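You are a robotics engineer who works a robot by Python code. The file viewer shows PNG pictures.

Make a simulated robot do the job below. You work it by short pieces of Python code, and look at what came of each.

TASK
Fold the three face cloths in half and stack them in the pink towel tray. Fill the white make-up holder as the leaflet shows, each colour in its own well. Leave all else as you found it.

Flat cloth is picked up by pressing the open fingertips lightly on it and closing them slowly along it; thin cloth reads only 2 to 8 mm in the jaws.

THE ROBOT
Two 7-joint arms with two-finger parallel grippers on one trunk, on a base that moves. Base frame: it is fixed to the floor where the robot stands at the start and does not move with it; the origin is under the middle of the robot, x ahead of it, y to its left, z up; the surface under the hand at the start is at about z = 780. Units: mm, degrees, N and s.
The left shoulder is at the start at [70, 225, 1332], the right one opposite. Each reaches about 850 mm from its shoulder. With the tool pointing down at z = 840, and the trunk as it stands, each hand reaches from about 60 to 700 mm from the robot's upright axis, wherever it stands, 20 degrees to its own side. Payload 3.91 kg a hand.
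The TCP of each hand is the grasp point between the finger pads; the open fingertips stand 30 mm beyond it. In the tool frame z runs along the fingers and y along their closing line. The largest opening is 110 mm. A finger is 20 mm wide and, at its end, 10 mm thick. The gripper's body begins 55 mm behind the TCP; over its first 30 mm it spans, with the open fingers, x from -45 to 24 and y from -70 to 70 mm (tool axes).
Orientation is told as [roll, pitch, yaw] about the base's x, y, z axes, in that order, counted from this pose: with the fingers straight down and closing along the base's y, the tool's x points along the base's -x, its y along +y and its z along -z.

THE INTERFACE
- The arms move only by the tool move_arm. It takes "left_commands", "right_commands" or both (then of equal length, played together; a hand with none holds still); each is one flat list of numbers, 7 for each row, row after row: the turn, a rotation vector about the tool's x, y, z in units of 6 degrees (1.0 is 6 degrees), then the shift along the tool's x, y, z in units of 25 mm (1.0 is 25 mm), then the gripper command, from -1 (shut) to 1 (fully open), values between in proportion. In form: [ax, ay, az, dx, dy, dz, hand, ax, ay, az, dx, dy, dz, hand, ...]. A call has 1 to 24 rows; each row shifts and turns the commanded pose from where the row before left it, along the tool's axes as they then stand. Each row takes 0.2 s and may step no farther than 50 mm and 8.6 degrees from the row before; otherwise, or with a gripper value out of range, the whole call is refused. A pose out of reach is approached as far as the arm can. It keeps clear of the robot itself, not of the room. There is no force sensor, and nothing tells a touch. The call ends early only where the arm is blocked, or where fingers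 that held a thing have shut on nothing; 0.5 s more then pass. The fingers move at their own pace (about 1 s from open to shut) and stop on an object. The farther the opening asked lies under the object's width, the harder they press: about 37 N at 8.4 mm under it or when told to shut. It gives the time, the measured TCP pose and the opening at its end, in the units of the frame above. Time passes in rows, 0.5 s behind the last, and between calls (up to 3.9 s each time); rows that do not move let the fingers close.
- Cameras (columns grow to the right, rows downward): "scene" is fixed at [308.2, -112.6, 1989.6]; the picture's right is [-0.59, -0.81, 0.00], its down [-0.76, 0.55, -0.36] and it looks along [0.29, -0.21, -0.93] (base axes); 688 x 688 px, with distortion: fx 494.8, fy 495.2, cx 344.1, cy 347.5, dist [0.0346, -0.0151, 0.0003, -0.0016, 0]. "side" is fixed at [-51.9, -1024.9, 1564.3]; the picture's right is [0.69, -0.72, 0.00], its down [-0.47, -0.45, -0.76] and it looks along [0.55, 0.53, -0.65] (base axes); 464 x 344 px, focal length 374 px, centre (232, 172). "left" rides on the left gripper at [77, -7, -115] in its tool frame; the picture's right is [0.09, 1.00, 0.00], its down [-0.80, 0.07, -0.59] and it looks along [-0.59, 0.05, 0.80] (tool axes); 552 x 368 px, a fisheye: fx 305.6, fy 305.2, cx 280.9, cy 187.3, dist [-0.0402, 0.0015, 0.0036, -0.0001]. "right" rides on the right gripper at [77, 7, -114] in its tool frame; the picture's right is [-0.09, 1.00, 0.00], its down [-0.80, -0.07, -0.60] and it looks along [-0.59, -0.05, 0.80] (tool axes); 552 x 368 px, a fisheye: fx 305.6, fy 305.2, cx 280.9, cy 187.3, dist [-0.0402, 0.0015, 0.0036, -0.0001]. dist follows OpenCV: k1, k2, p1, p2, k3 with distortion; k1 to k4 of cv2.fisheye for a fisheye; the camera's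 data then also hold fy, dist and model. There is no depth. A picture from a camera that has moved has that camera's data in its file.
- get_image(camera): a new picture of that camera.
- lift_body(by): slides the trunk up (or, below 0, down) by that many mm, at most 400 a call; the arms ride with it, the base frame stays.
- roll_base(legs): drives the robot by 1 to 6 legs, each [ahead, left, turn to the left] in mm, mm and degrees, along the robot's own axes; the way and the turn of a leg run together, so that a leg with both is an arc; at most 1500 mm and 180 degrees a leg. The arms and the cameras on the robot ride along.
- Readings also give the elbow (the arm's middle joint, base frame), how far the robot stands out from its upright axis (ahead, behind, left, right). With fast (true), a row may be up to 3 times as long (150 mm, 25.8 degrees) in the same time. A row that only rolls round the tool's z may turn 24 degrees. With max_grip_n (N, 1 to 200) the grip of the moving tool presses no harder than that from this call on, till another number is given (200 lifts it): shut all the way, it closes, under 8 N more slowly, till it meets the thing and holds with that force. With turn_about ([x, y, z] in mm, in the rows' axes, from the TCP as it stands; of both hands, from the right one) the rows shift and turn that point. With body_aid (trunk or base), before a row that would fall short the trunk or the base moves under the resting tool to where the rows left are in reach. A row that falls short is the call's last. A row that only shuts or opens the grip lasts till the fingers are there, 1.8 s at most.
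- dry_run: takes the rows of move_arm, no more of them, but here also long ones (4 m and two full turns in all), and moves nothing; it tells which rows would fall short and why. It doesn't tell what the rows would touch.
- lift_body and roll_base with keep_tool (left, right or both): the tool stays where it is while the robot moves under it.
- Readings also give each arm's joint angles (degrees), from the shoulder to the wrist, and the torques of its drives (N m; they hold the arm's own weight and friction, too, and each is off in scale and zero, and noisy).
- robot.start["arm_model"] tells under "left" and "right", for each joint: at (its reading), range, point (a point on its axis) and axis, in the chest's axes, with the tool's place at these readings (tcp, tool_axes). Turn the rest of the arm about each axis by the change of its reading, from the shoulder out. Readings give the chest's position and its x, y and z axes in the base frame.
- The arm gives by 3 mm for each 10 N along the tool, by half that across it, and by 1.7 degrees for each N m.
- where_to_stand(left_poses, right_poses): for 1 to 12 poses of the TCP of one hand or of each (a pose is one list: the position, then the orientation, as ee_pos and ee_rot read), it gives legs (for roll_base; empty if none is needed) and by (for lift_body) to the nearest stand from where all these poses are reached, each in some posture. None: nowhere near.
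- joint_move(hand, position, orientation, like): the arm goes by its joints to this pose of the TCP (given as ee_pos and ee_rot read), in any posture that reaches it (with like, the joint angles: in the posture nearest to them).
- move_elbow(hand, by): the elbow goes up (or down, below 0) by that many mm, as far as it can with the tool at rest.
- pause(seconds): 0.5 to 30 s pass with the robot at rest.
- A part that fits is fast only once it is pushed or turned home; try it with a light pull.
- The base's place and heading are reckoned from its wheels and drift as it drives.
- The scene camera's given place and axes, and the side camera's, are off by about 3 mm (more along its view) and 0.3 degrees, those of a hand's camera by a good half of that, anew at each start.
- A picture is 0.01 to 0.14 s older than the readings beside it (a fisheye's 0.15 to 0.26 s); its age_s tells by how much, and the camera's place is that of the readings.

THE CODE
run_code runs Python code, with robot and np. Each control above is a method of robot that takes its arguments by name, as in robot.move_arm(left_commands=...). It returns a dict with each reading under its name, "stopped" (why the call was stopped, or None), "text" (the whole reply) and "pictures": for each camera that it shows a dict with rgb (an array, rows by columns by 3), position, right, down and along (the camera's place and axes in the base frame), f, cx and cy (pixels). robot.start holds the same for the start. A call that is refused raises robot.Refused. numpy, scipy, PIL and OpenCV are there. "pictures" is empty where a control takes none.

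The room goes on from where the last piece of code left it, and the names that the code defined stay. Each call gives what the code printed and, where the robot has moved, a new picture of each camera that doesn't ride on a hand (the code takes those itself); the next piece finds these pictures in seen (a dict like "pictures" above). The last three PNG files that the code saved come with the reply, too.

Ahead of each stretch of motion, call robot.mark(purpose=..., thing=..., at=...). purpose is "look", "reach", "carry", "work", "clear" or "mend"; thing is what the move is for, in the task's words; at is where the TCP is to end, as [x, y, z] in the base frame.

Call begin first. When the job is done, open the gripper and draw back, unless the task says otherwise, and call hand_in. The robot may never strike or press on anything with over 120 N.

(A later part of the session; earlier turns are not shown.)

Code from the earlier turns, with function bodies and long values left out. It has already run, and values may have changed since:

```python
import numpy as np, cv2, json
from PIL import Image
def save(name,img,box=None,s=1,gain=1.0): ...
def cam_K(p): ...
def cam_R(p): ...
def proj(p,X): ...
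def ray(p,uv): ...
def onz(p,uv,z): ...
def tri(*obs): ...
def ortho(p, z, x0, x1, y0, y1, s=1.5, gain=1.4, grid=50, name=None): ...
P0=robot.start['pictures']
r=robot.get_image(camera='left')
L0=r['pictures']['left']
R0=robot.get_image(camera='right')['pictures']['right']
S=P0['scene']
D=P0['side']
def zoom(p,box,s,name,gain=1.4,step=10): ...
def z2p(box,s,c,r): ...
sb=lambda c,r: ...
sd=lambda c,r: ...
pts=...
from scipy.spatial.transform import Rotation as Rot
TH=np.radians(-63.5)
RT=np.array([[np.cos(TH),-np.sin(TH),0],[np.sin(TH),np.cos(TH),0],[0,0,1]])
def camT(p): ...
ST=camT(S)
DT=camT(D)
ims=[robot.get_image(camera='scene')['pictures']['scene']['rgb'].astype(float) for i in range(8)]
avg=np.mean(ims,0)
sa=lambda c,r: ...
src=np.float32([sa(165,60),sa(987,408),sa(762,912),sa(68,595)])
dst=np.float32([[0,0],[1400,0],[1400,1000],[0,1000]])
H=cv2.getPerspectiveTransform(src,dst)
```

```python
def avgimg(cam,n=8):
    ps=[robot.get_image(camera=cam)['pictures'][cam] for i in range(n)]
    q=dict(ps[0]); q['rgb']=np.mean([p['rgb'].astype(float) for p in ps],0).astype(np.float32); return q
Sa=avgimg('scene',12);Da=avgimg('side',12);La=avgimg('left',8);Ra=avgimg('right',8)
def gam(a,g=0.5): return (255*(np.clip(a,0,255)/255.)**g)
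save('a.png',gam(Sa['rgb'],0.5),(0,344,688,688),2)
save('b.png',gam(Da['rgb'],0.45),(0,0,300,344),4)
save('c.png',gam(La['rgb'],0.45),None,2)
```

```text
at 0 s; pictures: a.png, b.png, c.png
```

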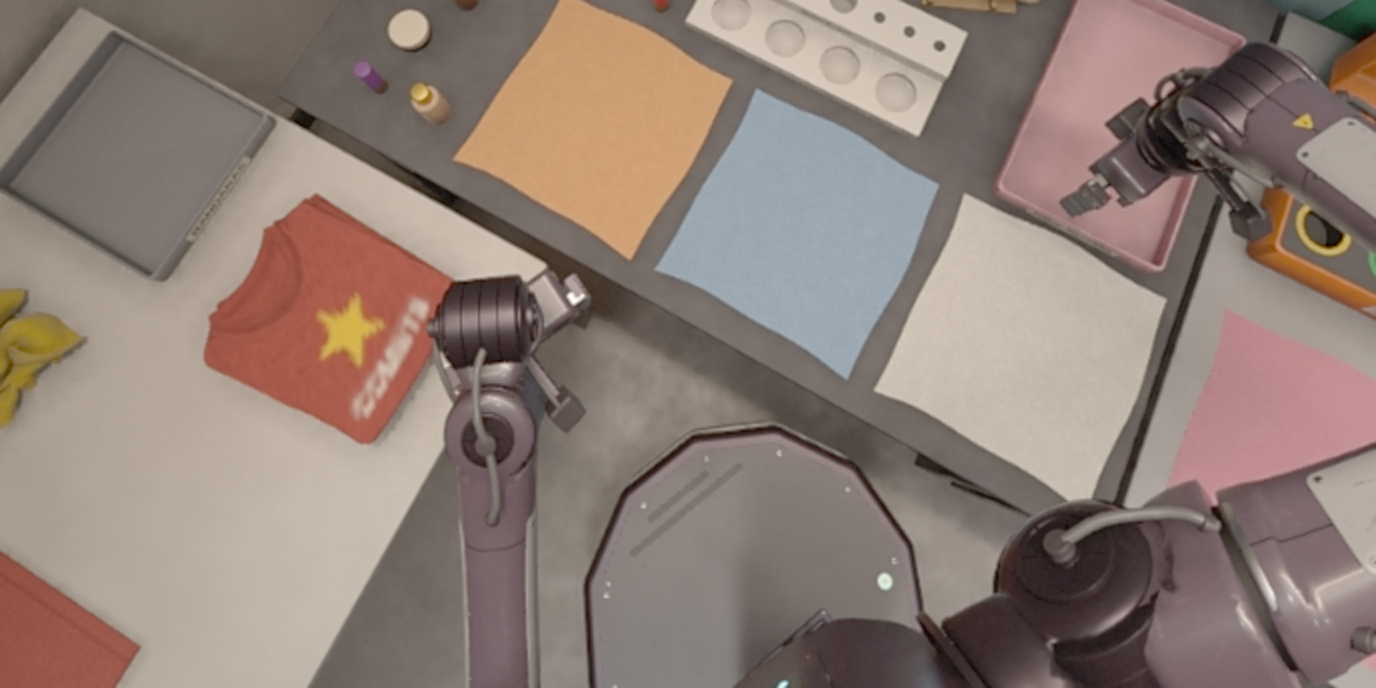

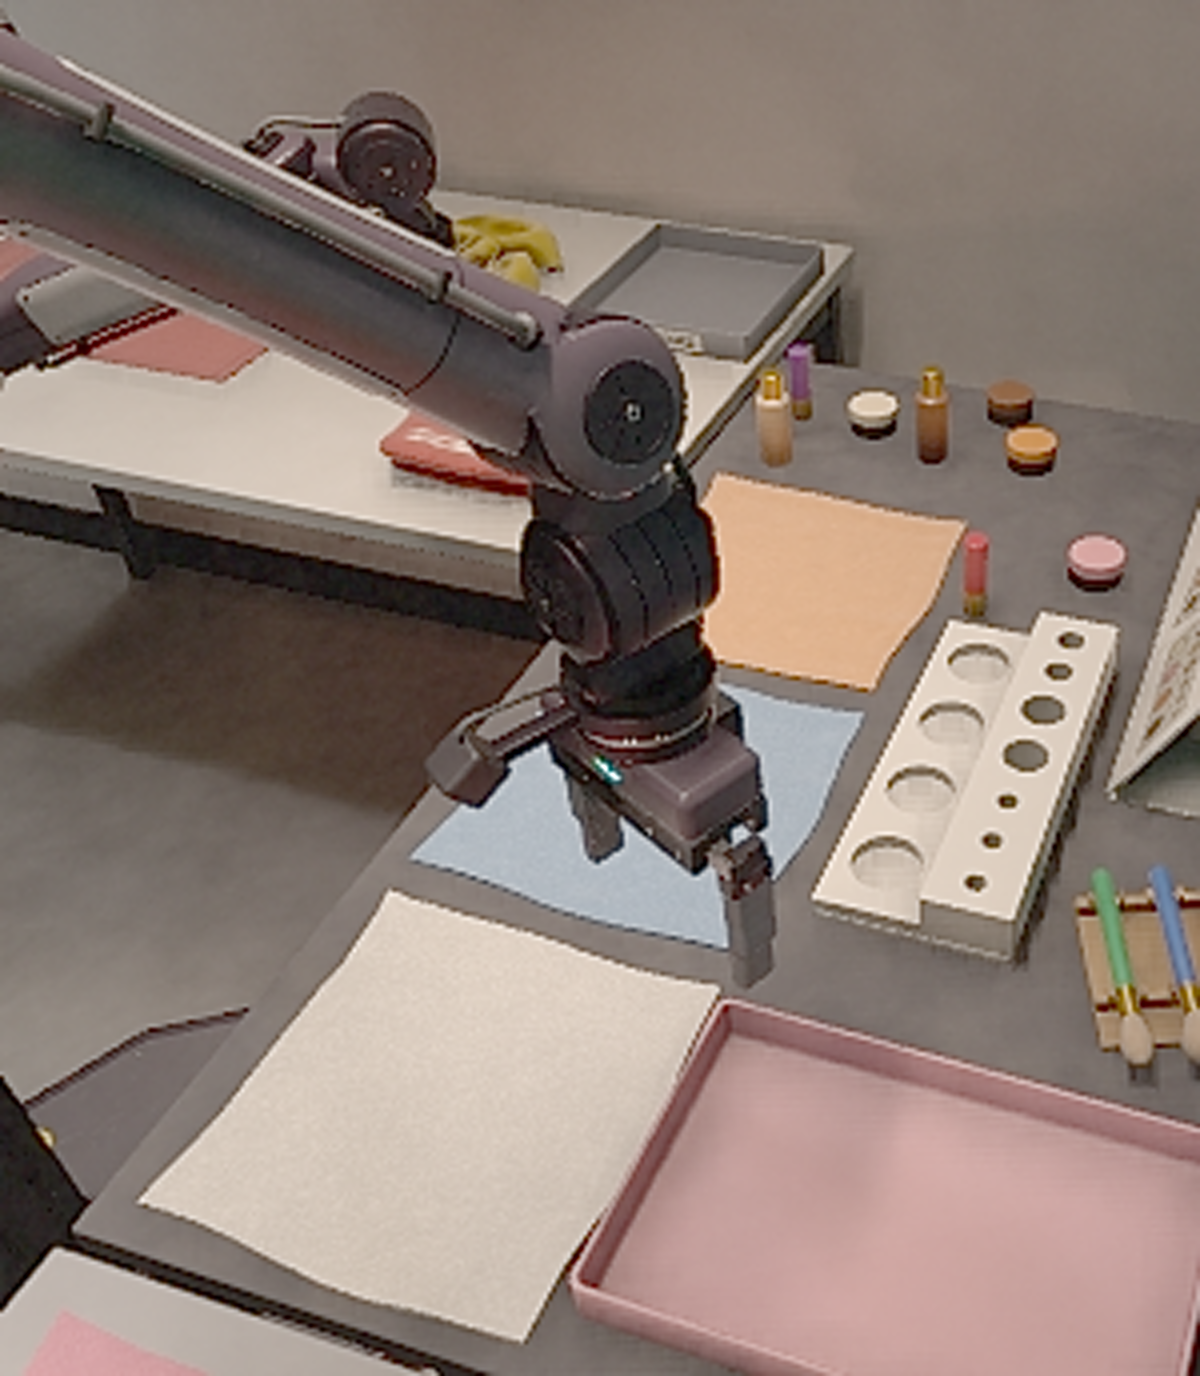

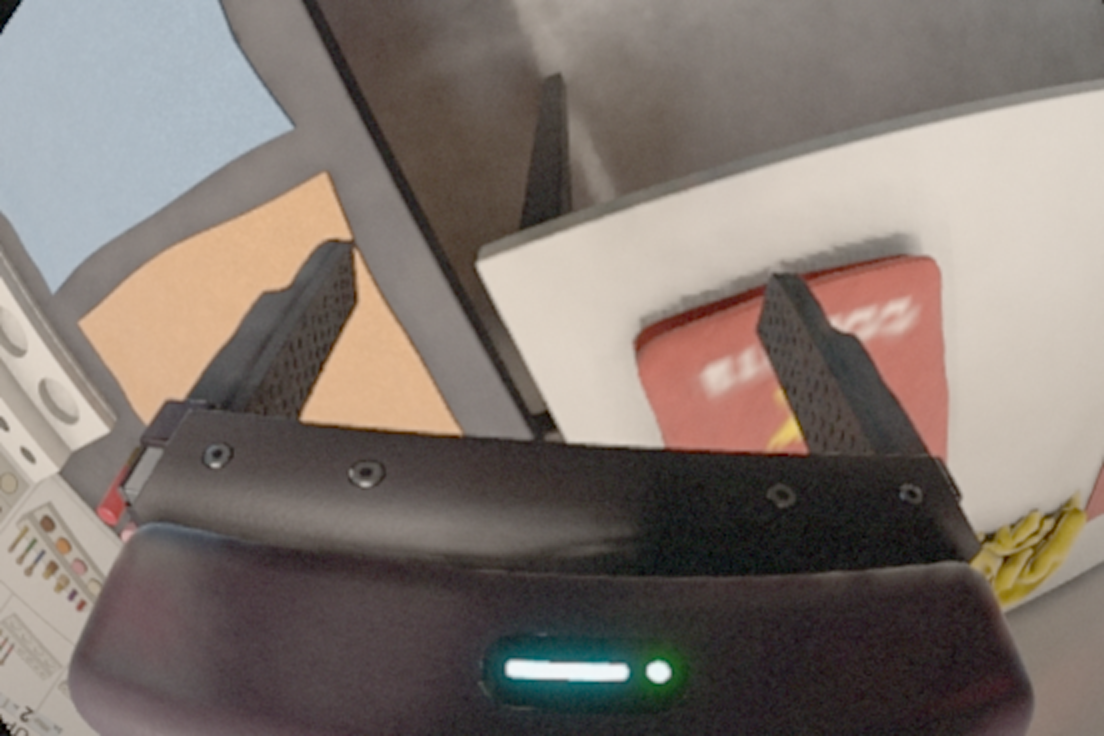

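```python
LT=camT(La);RTc=camT(Ra)
print('dark leg',onz(ST,[(458,571),(458,576),(475,586),(476,583)],0).round())
print('white leg',onz(LT,[(270,37),(282,37),(283,41)],0).round())
print('white table corner',tri((ST,(274,477)),(LT,(238,131))))
print('base edge',onz(ST,[(350,559),(388,556),(428,574),(455,616),(311,594),(293,638)],200).round())
print('trunk',onz(ST,[(410,651),(375,677)],900).round(),onz(ST,[(410,651),(375,677)],400).round(),onz(ST,[(420,654),(440,655),(460,660),(390,672)],1400).round())
print('side col',ray(DT,[(0,269),(21,301),(11,284)]).round(3),DT['position'])
print('leaflet top',tri((ST,sa(987,408)),(DT,sd(1071,192)))[0], 'maybe other corner', tri((ST,sa(165,60)),(DT,sd(1071,192))), tri((ST,sa(762,912)),(DT,sd(833,597))), tri((ST,sa(987,408)),(DT,sd(1046,399))))
AM=robot.start['arm_model']
def rv(axis,ang): return Rot.from_rotvec(np.array(axis)/np.linalg.norm(axis)*ang).as_matrix()
def _rod(a,t):
    K=np.array([[0,-a[2],a[1]],[a[2],0,-a[0]],[-a[1],a[0],0]]); return np.eye(3)+np.sin(t)*K+(1-np.cos(t))*K@K
for h in AM:
    m=AM[h]; m['ax']=np.array(m['axis'])/np.linalg.norm(m['axis'],axis=1,keepdims=True); m['pt']=np.array(m['point']); m['rg']=np.array(m['range'])
def fk(h,q):
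    m=AM[h]; R=np.eye(3); t=np.zeros(3); pts=[];axs=[]
    for i in range(7):
        a=m['ax'][i]; p=m['pt'][i]
        pts.append(R@p+t); axs.append(R@a)
        Ri=_rod(a,np.radians(q[i]-m['at'][i])); t=t+R@(p-Ri@p); R=R@Ri
    return R@np.array(m['tcp'])+t, R@np.array(m['tool_axes']).T, np.array(pts), np.array(axs)
def ik(h,p,R,q0,it=60,margin=3):
    m=AM[h]; q=np.array(q0,float); lo=m['rg'][:,0]+margin; hi=m['rg'][:,1]-margin
    for k in range(it):
        pp,RR,pts,axs=fk(h,q)
        e=np.r_[(p-pp)/200,Rot.from_matrix(R@RR.T).as_rotvec()]
        if np.linalg.norm(e)<2e-3: return q,True
        J=np.vstack([np.cross(axs,pp-pts).T/200,axs.T])
        W=np.ones(7)
        for _ in range(2):
            Jw=J*W; dq=W*(Jw.T@np.linalg.solve(Jw@Jw.T+0.003*np.eye(6),e))
            bad=((q<=lo+1e-6)&(dq<0))|((q>=hi-1e-6)&(dq>0))
            if not bad.any():break
            W[bad]=0
        dq=np.degrees(dq); dq*=min(1,20/max(1e-9,np.abs(dq).max()))
        q=np.clip(q+dq,lo,hi)
    return q,False
for h in AM:
    print(h,fk(h,np.zeros(7))[2].round(),fk(h,np.zeros(7))[3].round(2),fk(h,np.zeros(7))[0].round(),fk(h,np.zeros(7))[1].round(2))
```

```text
dark leg [[ 336. -193.    0.]
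 [ 320. -200.    0.]
 [ 319. -266.    0.]
 [ 330. -266.   -0.]]
white leg [[269. 447.   0.]
 [230. 462.   0.]
 [232. 478.   0.]]
white table corner (array([280.37362165, 439.37130357, 772.83357081]), [array([-1.2,  0.2]), array([-2.1, -1.2])])
base edge [[ 193.  179.  200.]
 [ 259.   72.  200.]
 [ 272.  -68.  200.]
 [ 202. -193.  200.]
 [  43.  243.  200.]
 [ -90.  234.  200.]]
trunk [[123.  24. 900.]
 [ 55.  64. 900.]] [[ 70. -69. 400.]
 [-29. -10. 400.]] [[ 178.  106. 1400.]
 [ 187.   88. 1400.]
 [ 192.   68. 1400.]
 [ 150.  127. 1400.]]
side col [[-0.638  0.315 -0.702]
 [-0.583  0.286 -0.76 ]
 [-0.611  0.303 -0.731]] [ 894.06056071 -503.75523202 1564.3       ]
leaflet top [ 886.85741197  286.45774635 1196.83946381] maybe other corner (array([ 936.70286552,  701.8850362 , 1052.57016523]), [array([-0.1,  1.5]), array([ 0.9, -0.6])]) (array([788.22907944, 282.59977747, 796.2378025 ]), [array([0.1, 0.9]), array([ 0.7, -0.4])]) (array([ 937.20703097,  283.36200339, 1057.93760675]), [array([0. , 0.1]), array([ 0.1, -0. ])])
left [[  67.  158.   -0.]
 [  67.  228.   -0.]
 [  67.  228.  -90.]
 [  88.  228. -300.]
 [  68.  227. -585.]
 [  68.  227. -660.]
 [  69.  227. -715.]] [[ 0. -1.  0.]
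 [ 1.  0.  0.]
 [-0.  0.  1.]
 [ 0. -1.  0.]
 [ 1. -0.  0.]
 [-0. -1.  0.]
 [-0.  0.  1.]] [  69.  226. -850.] [[-1.  0.  0.]
 [ 0.  1. -0.]
 [-0. -0. -1.]]
right [[  67. -152.    1.]
 [  67. -222.    1.]
 [  67. -222.  -89.]
 [  88. -222. -299.]
 [  68. -223. -584.]
 [  69. -223. -659.]
 [  69. -223. -714.]] [[ 0. -1.  0.]
 [-1.  0. -0.]
 [ 0. -0. -1.]
 [-0. -1.  0.]
 [-1.  0. -0.]
 [-0. -1.  0.]
 [ 0. -0. -1.]] [  69. -224. -849.] [[-1.  0.  0.]
 [ 0.  1. -0.]
 [-0. -0. -1.]]
at 0 s; pictures: none, as the robot has not moved
```

```python
ST=camT(Sa);DT=camT(Da)
def sub(p,uv,w=4):
    g=cv2.cvtColor(np.clip(p['rgb'],0,255).astype(np.float32),cv2.COLOR_RGB2GRAY)
    c=np.float32([[uv]]); cv2.cornerSubPix(g,c,(w,w),(-1,-1),(3,40,0.01)); return c[0,0].astype(float)
h2=lambda c,r:z2p((0,0),2,c,r)
feat={'or_NR':[(LT,h2(328,171)),(RTc,h2(1045,396)),(ST,(316.5,472.5))],
'or_FR':[(LT,h2(78,323)),(ST,sb(619,343)),(DT,sd(657,516))],
'bl_NL':[(LT,h2(295,128)),(RTc,h2(1043,376)),(ST,(327.5,478.5))],
'bl_FL':[(LT,h2(53,293)),(ST,sb(656,355)),(DT,sd(647,534))],
'bl_NR':[(RTc,h2(1023,126)),(ST,(423.5,532.5)),(DT,sd(308,645))],
'bl_FR':[(RTc,h2(714,263)),(ST,(469,436))],
'wh_FL':[(RTc,h2(685,228)),(ST,sb(967,513)),(DT,sd(539,739))],
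'wh_NL':[(RTc,h2(1010,87)),(ST,(437,538.5)),(DT,sd(293,669))],
'wh_FR':[(ST,(582.5,493)),(DT,sd(394,1004))],
'or_FL':[(ST,sb(364,210)),(DT,sd(724,391))],'or_NL':[(ST,sb(201,460)),(DT,sd(539,355))]}
F0={}
for k,obs in feat.items():
    o=[(p,sub(p,uv)) for p,uv in obs]; F0[k]=o
    X,e=tri(*o); print(k,X.round(1),e,[np.round(a[1]-np.array(b[1]),1) for a,b in zip(o,obs)])
print(onz(DT,[sd(104,903)],796))
print('tray',tri((ST,sb(1160,178)),(DT,sd(922,853)),(RTc,h2(222,402)))[0],tri((ST,sb(1017,508)),(DT,sd(543,752)),(RTc,h2(643,218))),tri((ST,(579.5,477.5)),(DT,sd(431,960))),tri((ST,(622,364)),(RTc,h2(93,247))))
_=ortho(RTc,796,300,1000,-300,300,1.6,gain=1.2,name='a.png')
_=ortho(RTc,826,300,1000,-300,300,1.6,gain=1.2,name='b.png')
zoom(Sa,(450,290,530,360),14,'c.png',1.8)
```

```text
or_NR [330.8 353.7 781.2] [array([-0.8,  0.7]), array([-0.5,  0.3]), array([-0.2,  1. ])] [array([-1.6,  0.3]), array([-0.3,  0.4]), array([-2.,  1.])]
or_FR [580.7 345.3 790.7] [array([-1.5,  2. ]), array([-0.9,  1.4]), array([0.4, 0.8])] [array([-0.3, -0.4]), array([-0.1, -0.1]), array([-1.1,  0.1])]
bl_NL [334.5 322.7 781.5] [array([-0.7,  0.7]), array([-0.5,  0.3]), array([-0.1,  1. ])] [array([-0.8, -0.2]), array([-0.5,  0.2]), array([-0.8, -0.2])]
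bl_FL [584.9 314.  792.8] [array([-1.7,  1.8]), array([-1. ,  1.5]), array([0.5, 0.8])] [array([-0.2,  0.5]), array([-0.3, -0.3]), array([0.1, 0.1])]
bl_NR [331.6  73.3 792. ] [array([2.4, 1.9]), array([ 0.1, -0.3]), array([0.1, 1.5])] [array([-0.5, -0.1]), array([-0.7,  0.9]), array([-0.2, -1. ])]
bl_FR [582.4  63.3 789.9] [array([-0.7,  0.8]), array([-0. ,  0.6])] [array([-0.7,  1. ]), array([0.2, 0.2])]
wh_FL [586.2  32.4 792.2] [array([-0.6,  1.2]), array([0.1, 1. ]), array([ 0.3, -0. ])] [array([0.4, 0.1]), array([-0.2, -0.5]), array([0.5, 2.2])]
wh_NL [335.8  41.8 793.4] [array([2.4, 2. ]), array([ 0.1, -0.4]), array([-0.1,  1.4])] [array([-0.1, -0.4]), array([-0.5,  0.2]), array([-0.1, -0.9])]
wh_FR [ 580.5 -213.6  802.6] [array([-0.1, -0.3]), array([-0.3,  0.1])] [array([0.4, 0.2]), array([-0.9,  0.8])]
or_FL [587.4 592.9 793.5] [array([0.1, 1. ]), array([ 0.6, -0.3])] [array([ 0.1, -0.3]), array([0.2, 0.6])]
or_NL [335.8 600.6 795.6] [array([0.1, 0.6]), array([ 0.3, -0.1])] [array([-0.7,  0.2]), array([-0.5, -0.2])]
[[ 332.88982397 -204.55633391  796.        ]]
tray [915.38905689 -14.25307941 824.70986531] (array([601.49303029,   3.83955725, 821.03203915]), [array([ 0.3, -0.2]), array([-0.5,  0.9]), array([1.3, 2.1])]) (array([ 601.86401747, -186.52177201,  829.97296358]), [array([-0.1, -0.2]), array([-0.2,  0.1])]) (array([ 924.49081055, -198.2674077 ,  804.67276948]), [array([-2.3, -0.1]), array([-2.8, -1. ])])
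at 0 s; pictures: a.png, b.png, c.png
```

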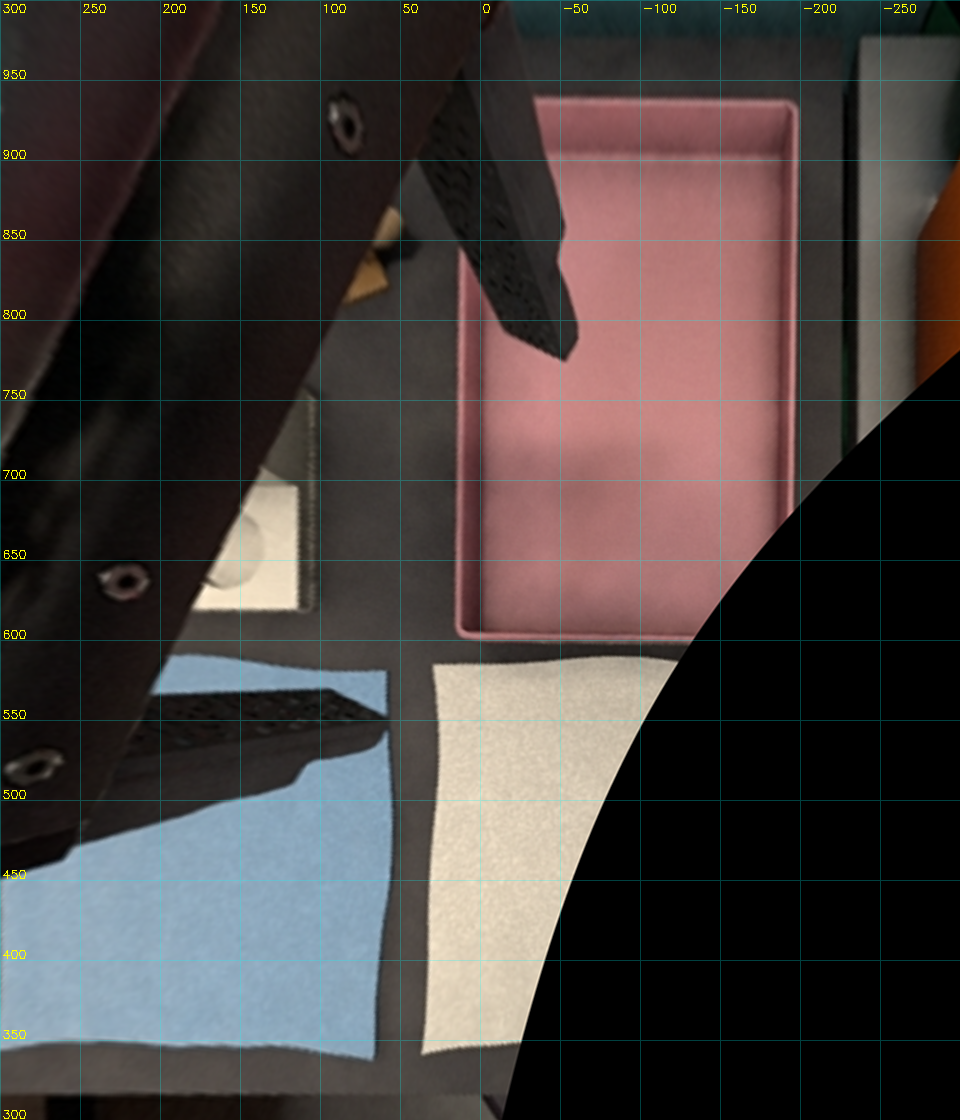

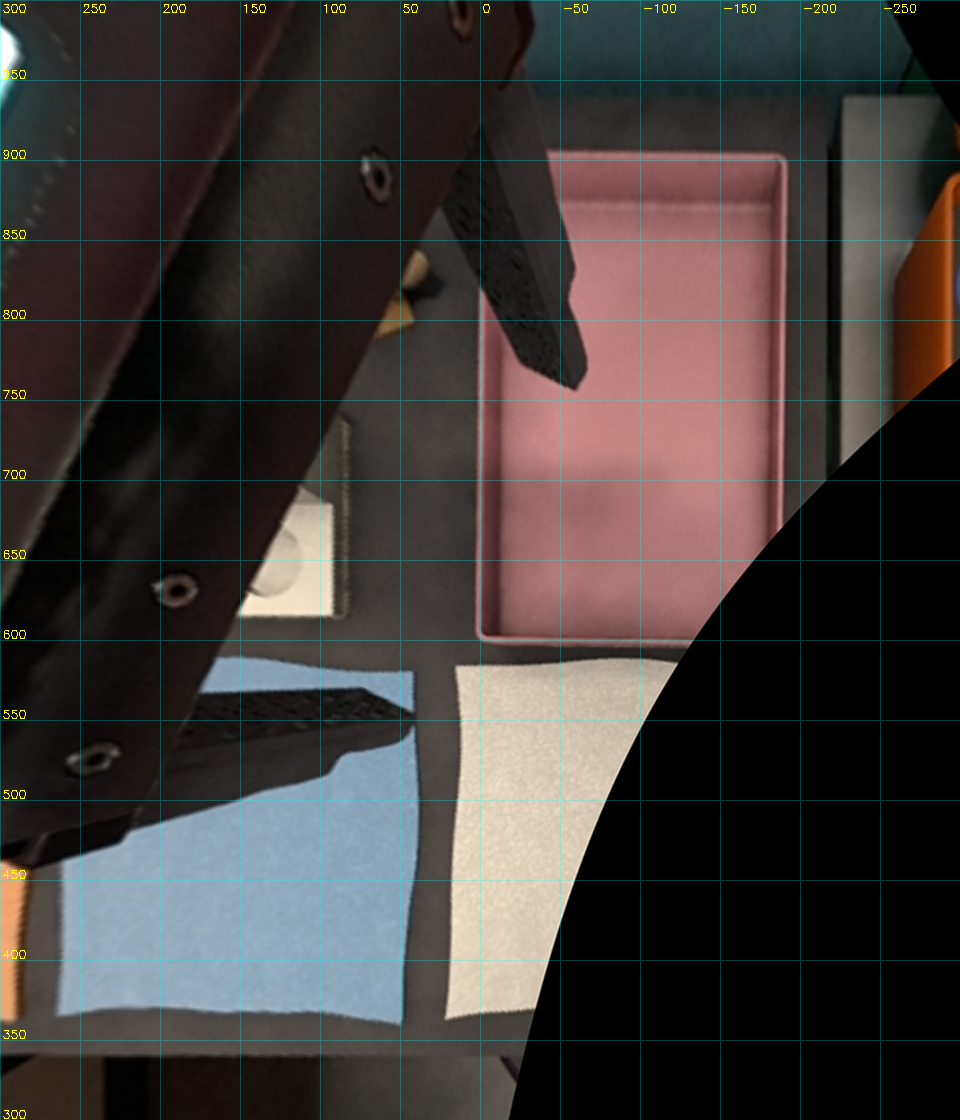

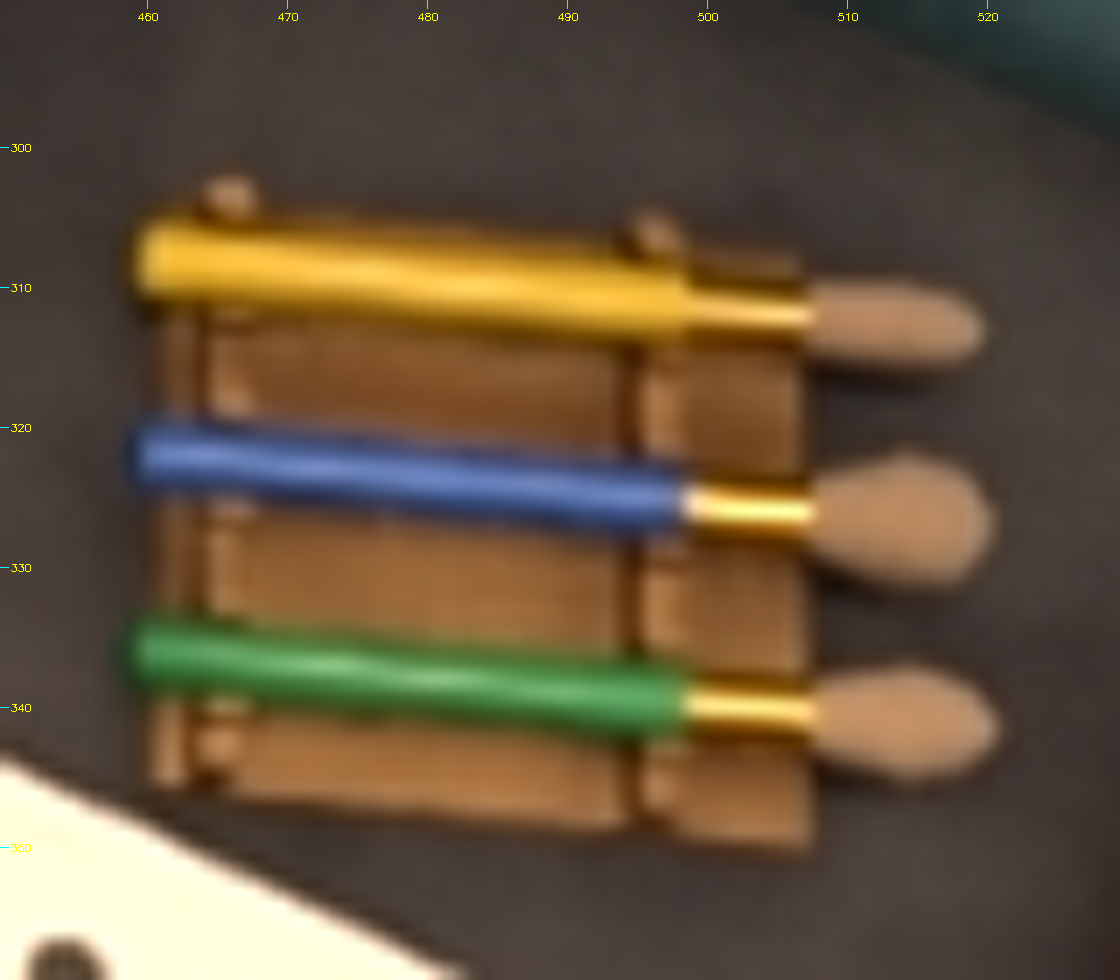

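```python
from scipy.optimize import least_squares
def pert(p,d):
    q=dict(p); Rm=Rot.from_rotvec(np.radians(d[3:6])).as_matrix()
    q['position']=np.array(p['position'])+cam_R(p).T@d[:3]
    C=(cam_R(p).T@Rm).T
    q['right'],q['down'],q['along']=C; return q
cams={'S':ST,'D':DT,'L':LT,'R':RTc}
def cname(p):
    for k,v in cams.items():
        if np.allclose(v['position'],p['position']): return k
OB={k:[(cname(p),uv) for p,uv in o] for k,o in F0.items()}
flat=list(OB.keys())
OB.update({'h1':[('S',sb(637,150)),('D',sd(803,480))],'h7':[('S',sb(929,291)),('D',sd(732,662))],
 'hFR':[('S',sb(898,423)),('D',sd(609,672)),('R',h2(694,357))],'hFL':[('S',sb(550,256)),('D',sd(712,465)),('L',h2(110,428))],
 'leafTL':[('S',sa(165,60)),('D',sd(1071,192))],'leafTR':[('S',sa(987,408)),('D',sd(1046,399))],
 'cream':[('S',sb(133,265)),('D',sd(655,303))],'brown':[('S',sb(151,114)),('D',sd(757,295))]})
keys=list(OB); X0=np.array([tri(*[(cams[c],uv) for c,uv in OB[k]])[0] for k in keys])
sig={'S':[3,3,6,.3,.3,.3],'D':[3,3,6,.3,.3,.3],'L':[1.8,1.8,3,.18,.18,.18],'R':[1.8,1.8,3,.18,.18,.18]}
def res(x):
    r=[];C={c:pert(cams[c],x[6*i:6*i+6]) for i,c in enumerate('SDLR')}
    for i,c in enumerate('SDLR'): r+=list(x[6*i:6*i+6]/sig[c])
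    X=x[25:].reshape(-1,3)
    for k,Xi in zip(keys,X):
        for c,uv in OB[k]: r+=list((proj(C[c],Xi)[0]-uv)/0.5)
        if k in flat: r.append((Xi[2]-x[24])/0.5)
    return np.array(r)
s=least_squares(res,np.r_[np.zeros(24),790,X0.ravel()],loss='soft_l1')
print(s.cost,s.x[:24].reshape(4,6).round(2),s.x[24],np.sqrt(np.linalg.inv(s.jac.T@s.jac)[24,24]))
for k,Xi in zip(keys,s.x[25:].reshape(-1,3)): print(k,Xi.round(1))
Sc=pert(ST,s.x[:6]);Dc=pert(DT,s.x[6:12]); dS=s.x[:6].copy(); dD=s.x[6:12].copy()
# fingertips check
def toolR(rot): return Rot.from_euler('xyz',rot,degrees=True).as_matrix()@np.diag([-1.,1,-1])
for nm,(cS,cD) in {'raw':(ST,DT),'adj':(Sc,Dc)}.items():
    Rr=RT.T@toolR(robot.start['right_ee_rot']); pr=RT.T@np.array(robot.start['right_ee_pos'])
    tips=np.array([pr+Rr@[sx,sy,30] for sx in(-10,10) for sy in (-55,55)])
    for cam,box,fn in((cS,(520,410,580,465),'a'),(cD,(135,190,205,255),'b')):
        if nm=='raw': globals()['im_'+fn]=cv2.resize(gam(cam['rgb'][box[1]:box[3],box[0]:box[2]],0.6).astype(np.uint8),None,fx=14,fy=14,interpolation=cv2.INTER_CUBIC)
        im=globals()['im_'+fn]
        for u,v in proj(cam,tips): cv2.circle(im,(int((u-box[0]+.5)*14),int((v-box[1]+.5)*14)),4,(255,0,0) if nm=='raw' else (0,255,0),-1)
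        Image.fromarray(im).save(fn+'.png')
```

```text
16.394061510781277 [[-0.31  1.25  4.76 -0.22 -0.18 -0.04]
 [ 0.14  2.54 -4.57 -0.11 -0.02 -0.09]
 [-0.12  0.4   1.77 -0.04  0.04  0.01]
 [ 0.34  0.57 -3.57 -0.11  0.17  0.13]] 786.7534284407203 3.31819334753005
or_NR [326.8 354.4 786.6]
or_FR [578.6 346.2 786.7]
bl_NL [330.6 323.8 786.6]
bl_FL [584.  315.3 787. ]
bl_NR [326.4  74.7 786.7]
bl_FR [579.2  66.5 786.7]
wh_FL [583.2  35.4 786.7]
wh_NL [330.   43.2 786.8]
wh_FR [ 577.5 -214.5  786.9]
or_FL [584.  596.1 786.7]
or_NL [331.2 603.9 786.7]
h1 [726.2 405.4 827.2]
h7 [725.3 136.9 826.5]
hFR [617.6 113.2 802.1]
hFL [616.5 431.7 799.7]
leafTL [ 935.6  706.1 1045. ]
leafTR [ 937.1  287.4 1050.1]
cream [444.5 736.1 808. ]
brown [568.8 799.7 807.4]
at 0 s; pictures: a.png, b.png
```

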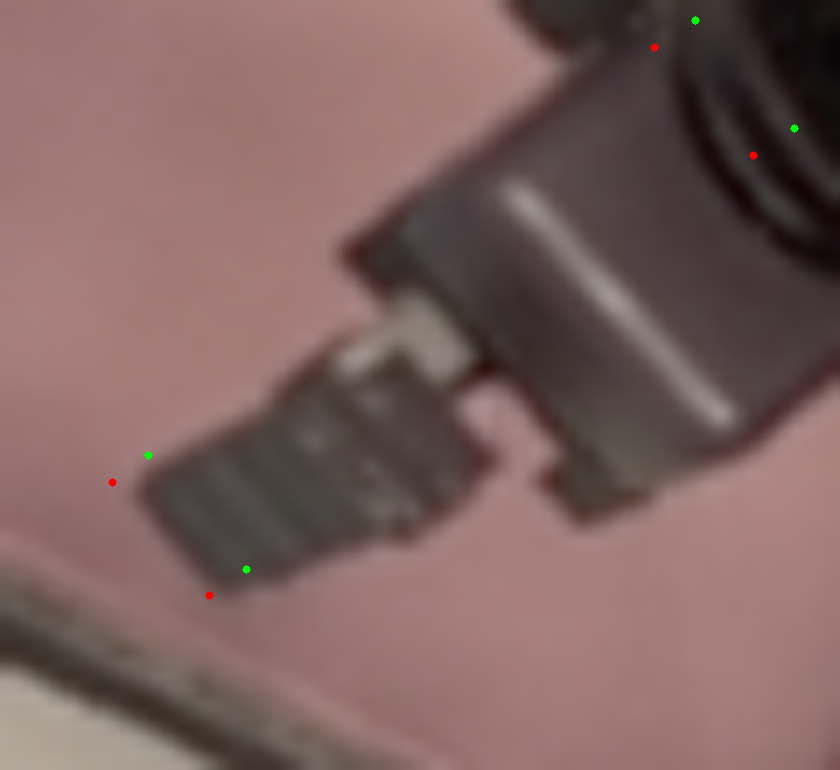

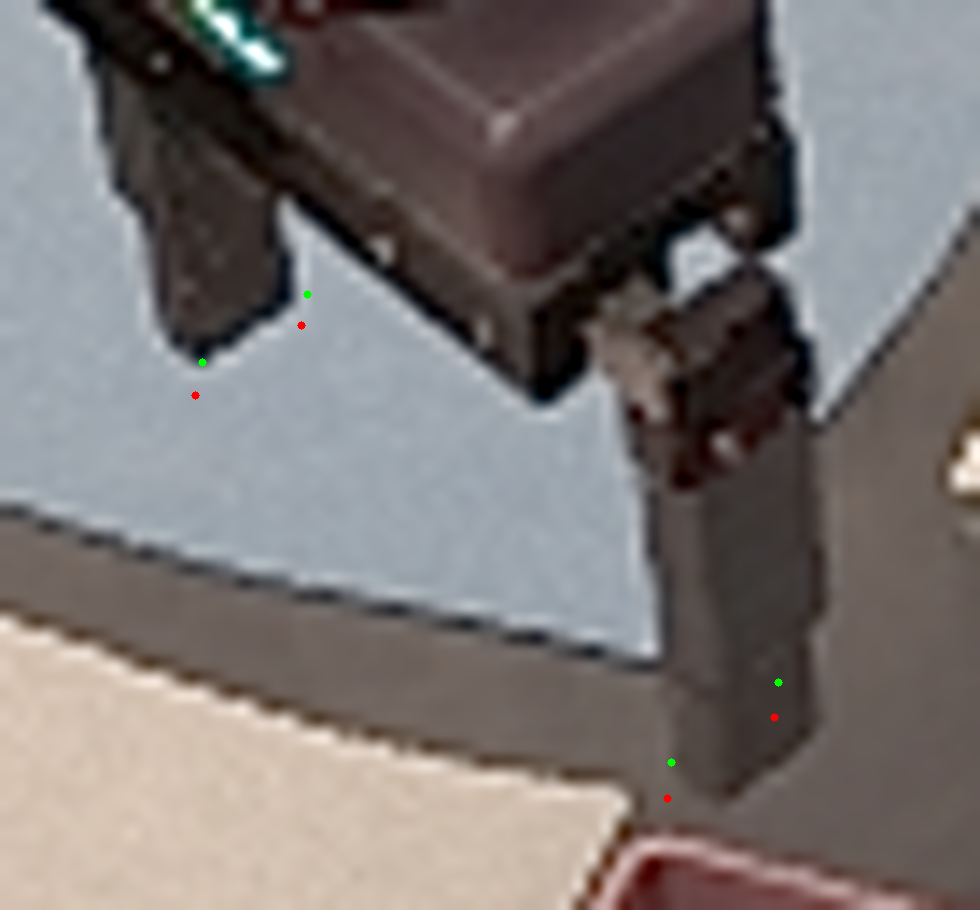

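```python
def Rz(a): a=np.radians(a); return np.array([[np.cos(a),-np.sin(a),0],[np.sin(a),np.cos(a),0],[0,0,1]])
def Rx(a): return Rot.from_euler('x',a,degrees=True).as_matrix()
def Ry(a): return Rot.from_euler('y',a,degrees=True).as_matrix()
R_DOWN=np.diag([-1.,1,-1])
def down(yaw): return Rz(yaw)@R_DOWN
def tochest(st,p,R):
    Rc=Rz(st[2]); return Rc.T@(np.array(p,float)-[st[0],st[1],st[3]]), Rc.T@R
rng=np.random.default_rng(0)
def sols(h,st,p,R,n=25):
    pc,Rc=tochest(st,p,R); m=AM[h]; out=[]
    for i in range(n):
        q0=np.array([rng.uniform(0,90),rng.uniform(0,100),rng.uniform(-90,30),rng.uniform(30,110),0,rng.uniform(-90,0),rng.uniform(-150,150)])
        q,ok=ik(h,pc,Rc,q0)
        if ok: out.append(q)
    return out
def marg(h,q): m=AM[h]; return np.minimum(q-m['rg'][:,0],m['rg'][:,1]-q).min()
def body(h,q):
    p,R,pts,_=fk(h,q); P=[]
    for a,b,r in((pts[1],pts[3],55),(pts[3],pts[4],48),(pts[4],pts[5],48),(pts[5],p+R@[0,0,-90],48)):
        for t in np.linspace(0,1,6): P.append(np.r_[a+(b-a)*t,r])
    for y in(-40,0,40): P.append(np.r_[p+R@[-10,y,-80],38])
    P.append(np.r_[p+R@[85,0,-125],28])
    return np.array(P)
def clear2(qa,qb):
    A=body('left',qa);B=body('right',qb)
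    return (np.linalg.norm(A[:,None,:3]-B[None,:,:3],axis=2)-A[:,None,3]-B[None,:,3]).min()
def chestclear(h,q):
    A=body(h,q)[4:]; lo=np.array([-200,-140,-220]);hi=np.array([170,140,150])
    return (np.linalg.norm(np.maximum(0,np.maximum(lo-A[:,:3],A[:,:3]-hi)),axis=1)-A[:,3]).min()
def pair(st,pl,Rl,pr,Rr,n=12):
    a=sols('left',st,pl,Rl,n);b=sols('right',st,pr,Rr,n)
    if not a or not b: return len(a),len(b)
    best=max(((min(clear2(x,y),chestclear('left',x),chestclear('right',y),3*marg('left',x)+20,3*marg('right',y)+20),x,y) for x in a for y in b),key=lambda t:t[0])
    _,x,y=best
    return len(a),len(b),round(clear2(x,y)),round(chestclear('left',x)),round(chestclear('right',y)),x.round(),y.round()
for st in[(190,100,-28,1332),(190,100,-28,1250),(160,80,-30,1230),(200,100,-35,1250),(230,100,-35,1300)]:
    print(st)
    for nm,pl,pr in[('touch',(845,-155,940),(669,-155,940)),('mid',(845,-100,870),(669,-100,870)),('end',(845,-45,825),(669,-45,825)),('white',(543,-88,816),(367,-88,816)),('whiteup',(600,-88,980),(424,-88,980))]:
        print('  ',nm,*pair(st,pl,down(180),pr,down(0)))
```

```text
(190, 100, -28, 1332)
   touch 0 10
   mid 0 11
   end 0 11
   white 10 9 80 100 52 [  63.    9. -104.   75.  -66.  -21.    2.] [-21.  16. -27. 111. -46. -84.  49.]
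   whiteup 4 1 74 136 22 [ 83.  16. -97.  88. -81.  -7.  10.] [  91.   23. -110.  125.  -73.  -11.  162.]
(190, 100, -28, 1250)
   touch 4 0
   mid 3 12 33 66 86 [  55.   -5.   -5.   32.  -21.  -87. -124.] [ 80.  -4. -98.  54. -78.  -3. 120.]
   end 11 12 58 96 58 [ 60.   4. -18.  20. -57. -69. -92.] [ 68. -13. -87.  41. -79. -19. 113.]
   white 8 9 56 117 30 [ 69.  13. -96.  86. -78. -20.  11.] [  60.   32. -101.  122.  -80.  -35.  151.]
   whiteup 4 1 76 137 22 [  98.   16. -101.   95.  -81.    7.   16.] [ 103.   25. -103.  132.  -76.    4.  168.]
(160, 80, -30, 1230)
   touch 4 9 27 93 74 [  77.   -5.   -3.    7.  -20.  -84. -124.] [ 102.  -11. -123.   53.  -67.   30.  127.]
   mid 5 1 34 86 62 [  59.   -0.   -1.   30.  -29.  -88. -120.] [ 80. -18. -95.  32. -81.  -4. 110.]
   end 12 0
   white 7 11 64 142 44 [  76.   20. -102.   93.  -74.  -13.   12.] [  75.   20. -109.  119.  -75.  -24.  158.]
   whiteup 4 3 73 149 41 [ 106.   23. -108.   98.  -77.   13.   14.] [ 106.   17. -101.  124.  -76.    9.  166.]
(200, 100, -35, 1250)
   touch 7 12 69 101 83 [ 70.   1.  -4.  18. -61. -86. -83.] [  94.   -7. -110.   57.  -75.   15.  120.]
   mid 11 10 57 84 65 [ 51.   3.   3.  39. -57. -90. -92.] [ 76. -14. -92.  43. -81. -10. 112.]
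   end 12 0
   white 6 8 58 140 30 [  76.   19. -106.   96.  -71.  -15.   21.] [  65.   25. -105.  120.  -79.  -33.  149.]
   whiteup 3 5 72 154 24 [ 105.   25. -110.  105.  -74.   10.   24.] [ 101.   19. -100.  128.  -78.    4.  164.]
(230, 100, -35, 1300)
   touch 12 10 67 77 -10 [ 56.  -2.  -1.  34. -57. -90. -86.] [  34.  -11.  -46.   70.   57. -111.  -46.]
   mid 12 12 -28 33 -40 [ 44.  -9.  -4.  43.  55. -85. 169.] [ 27. -18. -23.  61. -55. -95.  48.]
   end 12 12 65 87 26 [ 39.  10.  -6.  45. -62. -77. -86.] [ 53. -17. -70.  37. -75. -44.  96.]
   white 9 10 80 115 32 [ 52.  18. -86.  88. -79. -35.  10.] [-24.   6. -19. 115. -79. -93.  63.]
   whiteup 5 1 75 156 -1 [  89.   24. -100.  104.  -81.   -3.   25.] [  94.   20. -107.  130.  -75.   -7.  164.]
at 0 s; pictures: none, as the robot has not moved
```

```python
import time
def jpen(h,q,w=22):
    m=AM[h]; d=np.minimum(q-m['rg'][:,0],m['rg'][:,1]-q); ww=np.full(7,float(w)); ww[3]=38
    return np.maximum(0,ww-d)/5
def posres(h,q,pc,Rc):
    p,R,_,_=fk(h,q); return np.r_[(p-pc)/0.5,np.degrees(Rot.from_matrix(Rc@R.T).as_rotvec())/0.2]
LEGS=np.array([[320,-193],[360,-193],[320,-262],[230,447],[270,447]])
def optstand(keys,st0,fix=None,xmax=250):
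    q0=[]
    for kk in keys:
        for h,(p,R) in kk.items():
            pc,Rc=tochest(st0,p,R); best=None
            for j7 in(-120,0,120):
              for j3 in(-80,-10):
                q,ok=ik(h,pc,Rc,[55,10,j3,50,-40,-50,j7],it=40)
                c=np.sum(posres(h,q,pc,Rc)**2)*0.05+np.sum(jpen(h,q)**2)
                if best is None or c<best[0]: best=(c,q)
            q0.append(best[1])
    def f(x):
        st=x[:4]*[10,10,1,10]; r=[];i=4
        for kk in keys:
            qs={}
            for h,(p,R) in kk.items():
                q=x[i:i+7];i+=7;qs[h]=q
                r+=[posres(h,q,*tochest(st,p,R)),jpen(h,q),[max(0,50-chestclear(h,q))/12]]
            if len(qs)==2: r.append([max(0,70-clear2(qs['left'],qs['right']))/10])
        r.append(np.maximum(0,315-np.linalg.norm(LEGS-st[:2],axis=1))/2); r.append([max(0,st[0]-xmax)/2,max(0,1200-st[3])/5])
        r.append((st-np.array(st0))*(np.array([.003,.003,.01,.003]) if fix is None else fix))
        return np.concatenate(r)
    s=least_squares(f,np.r_[np.array(st0)/[10,10,1,10],np.concatenate(q0)],max_nfev=60)
    st=s.x[:4]*[10,10,1,10]; Q=s.x[4:].reshape(-1,7)
    print('cost',round(s.cost,1),'stand',st.round()); i=0
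    for kk in keys:
        qs={}
        for h in kk: qs[h]=Q[i];i+=1
        print('   ',{h:(list(q.round().astype(int).tolist()),round(chestclear(h,q)),round(np.abs(posres(h,q,*tochest(st,*kk[h]))).max(),1)) for h,q in qs.items()},round(clear2(qs['left'],qs['right'])) if len(qs)==2 else '')
    return st,Q
t0=time.time()
def K(far,Y,z,tilt=0,sep=176):
    near='right' if far=='left' else 'left'
    return {far:((757+sep/2,Y,z),Rx(-tilt)@down(180)),near:((757-sep/2,Y,z),Rx(-tilt)@down(0))}
_=optstand([K('left',-150,935),K('left',-45,825)],(220,100,-25,1280)); print(time.time()-t0)
_=optstand([K('left',-35,935),K('left',-140,825)],(220,100,-25,1280))
_=optstand([K('right',-150,935),K('right',-45,825)],(220,100,10,1280))
```

```text
cost 2.4 stand [ 250.  114.  -31. 1303.]
    {'left': ([53, -8, -5, 38, -40, -91, -100], 55, np.float64(0.1)), 'right': ([96, 6, -120, 78, -62, 11, 133], 110, np.float64(0.0))} 68
    {'left': ([41, 6, -13, 42, -58, -75, -85], 72, np.float64(0.1)), 'right': ([72, -8, -110, 59, -66, -6, 127], 69, np.float64(0.3))} 69
5.707520008087158
cost 6.7 stand [ 251.  114.  -36. 1289.]
    {'left': ([97, 28, -122, 71, -64, 15, -10], 167, np.float64(0.0)), 'right': ([96, -14, -116, 73, -65, 14, 143], 72, np.float64(0.2))} 62
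    {'left': ([46, -2, -9, 35, -29, -79, -108], 57, np.float64(0.1)), 'right': ([69, -2, -98, 54, -72, -13, 109], 78, np.float64(0.4))} 62
cost 75.4 stand [ 252.  113.   -4. 1310.]
    {'right': ([93, 20, -127, 56, -61, 22, -53], 143, np.float64(0.1)), 'left': ([47, -36, -33, 31, -54, -86, 104], -11, np.float64(0.3))} 38
    {'right': ([56, 3, -39, 22, -63, -53, -104], 77, np.float64(0.4)), 'left': ([44, -16, -58, 41, -72, -60, 127], 6, np.float64(0.3))} 23
at 0 s; pictures: none, as the robot has not moved
```

```python
q=dict(Sc); q['rgb']=gam(Sa['rgb'],0.5).astype(np.float32)
_=ortho(q,0,100,450,-600,100,2,gain=1.1,name='a.png')
q=dict(LT); q['rgb']=gam(La['rgb'],0.45).astype(np.float32)
_=ortho(q,0,-200,900,-300,900,1,gain=1.3,name='b.png',grid=100)
q=dict(Sc); q['rgb']=gam(Sa['rgb'],0.5).astype(np.float32)
_=ortho(q,250,-350,450,-400,400,1.2,gain=1.1,name='c.png')
```

```text
at 0 s; pictures: a.png, b.png, c.png
```

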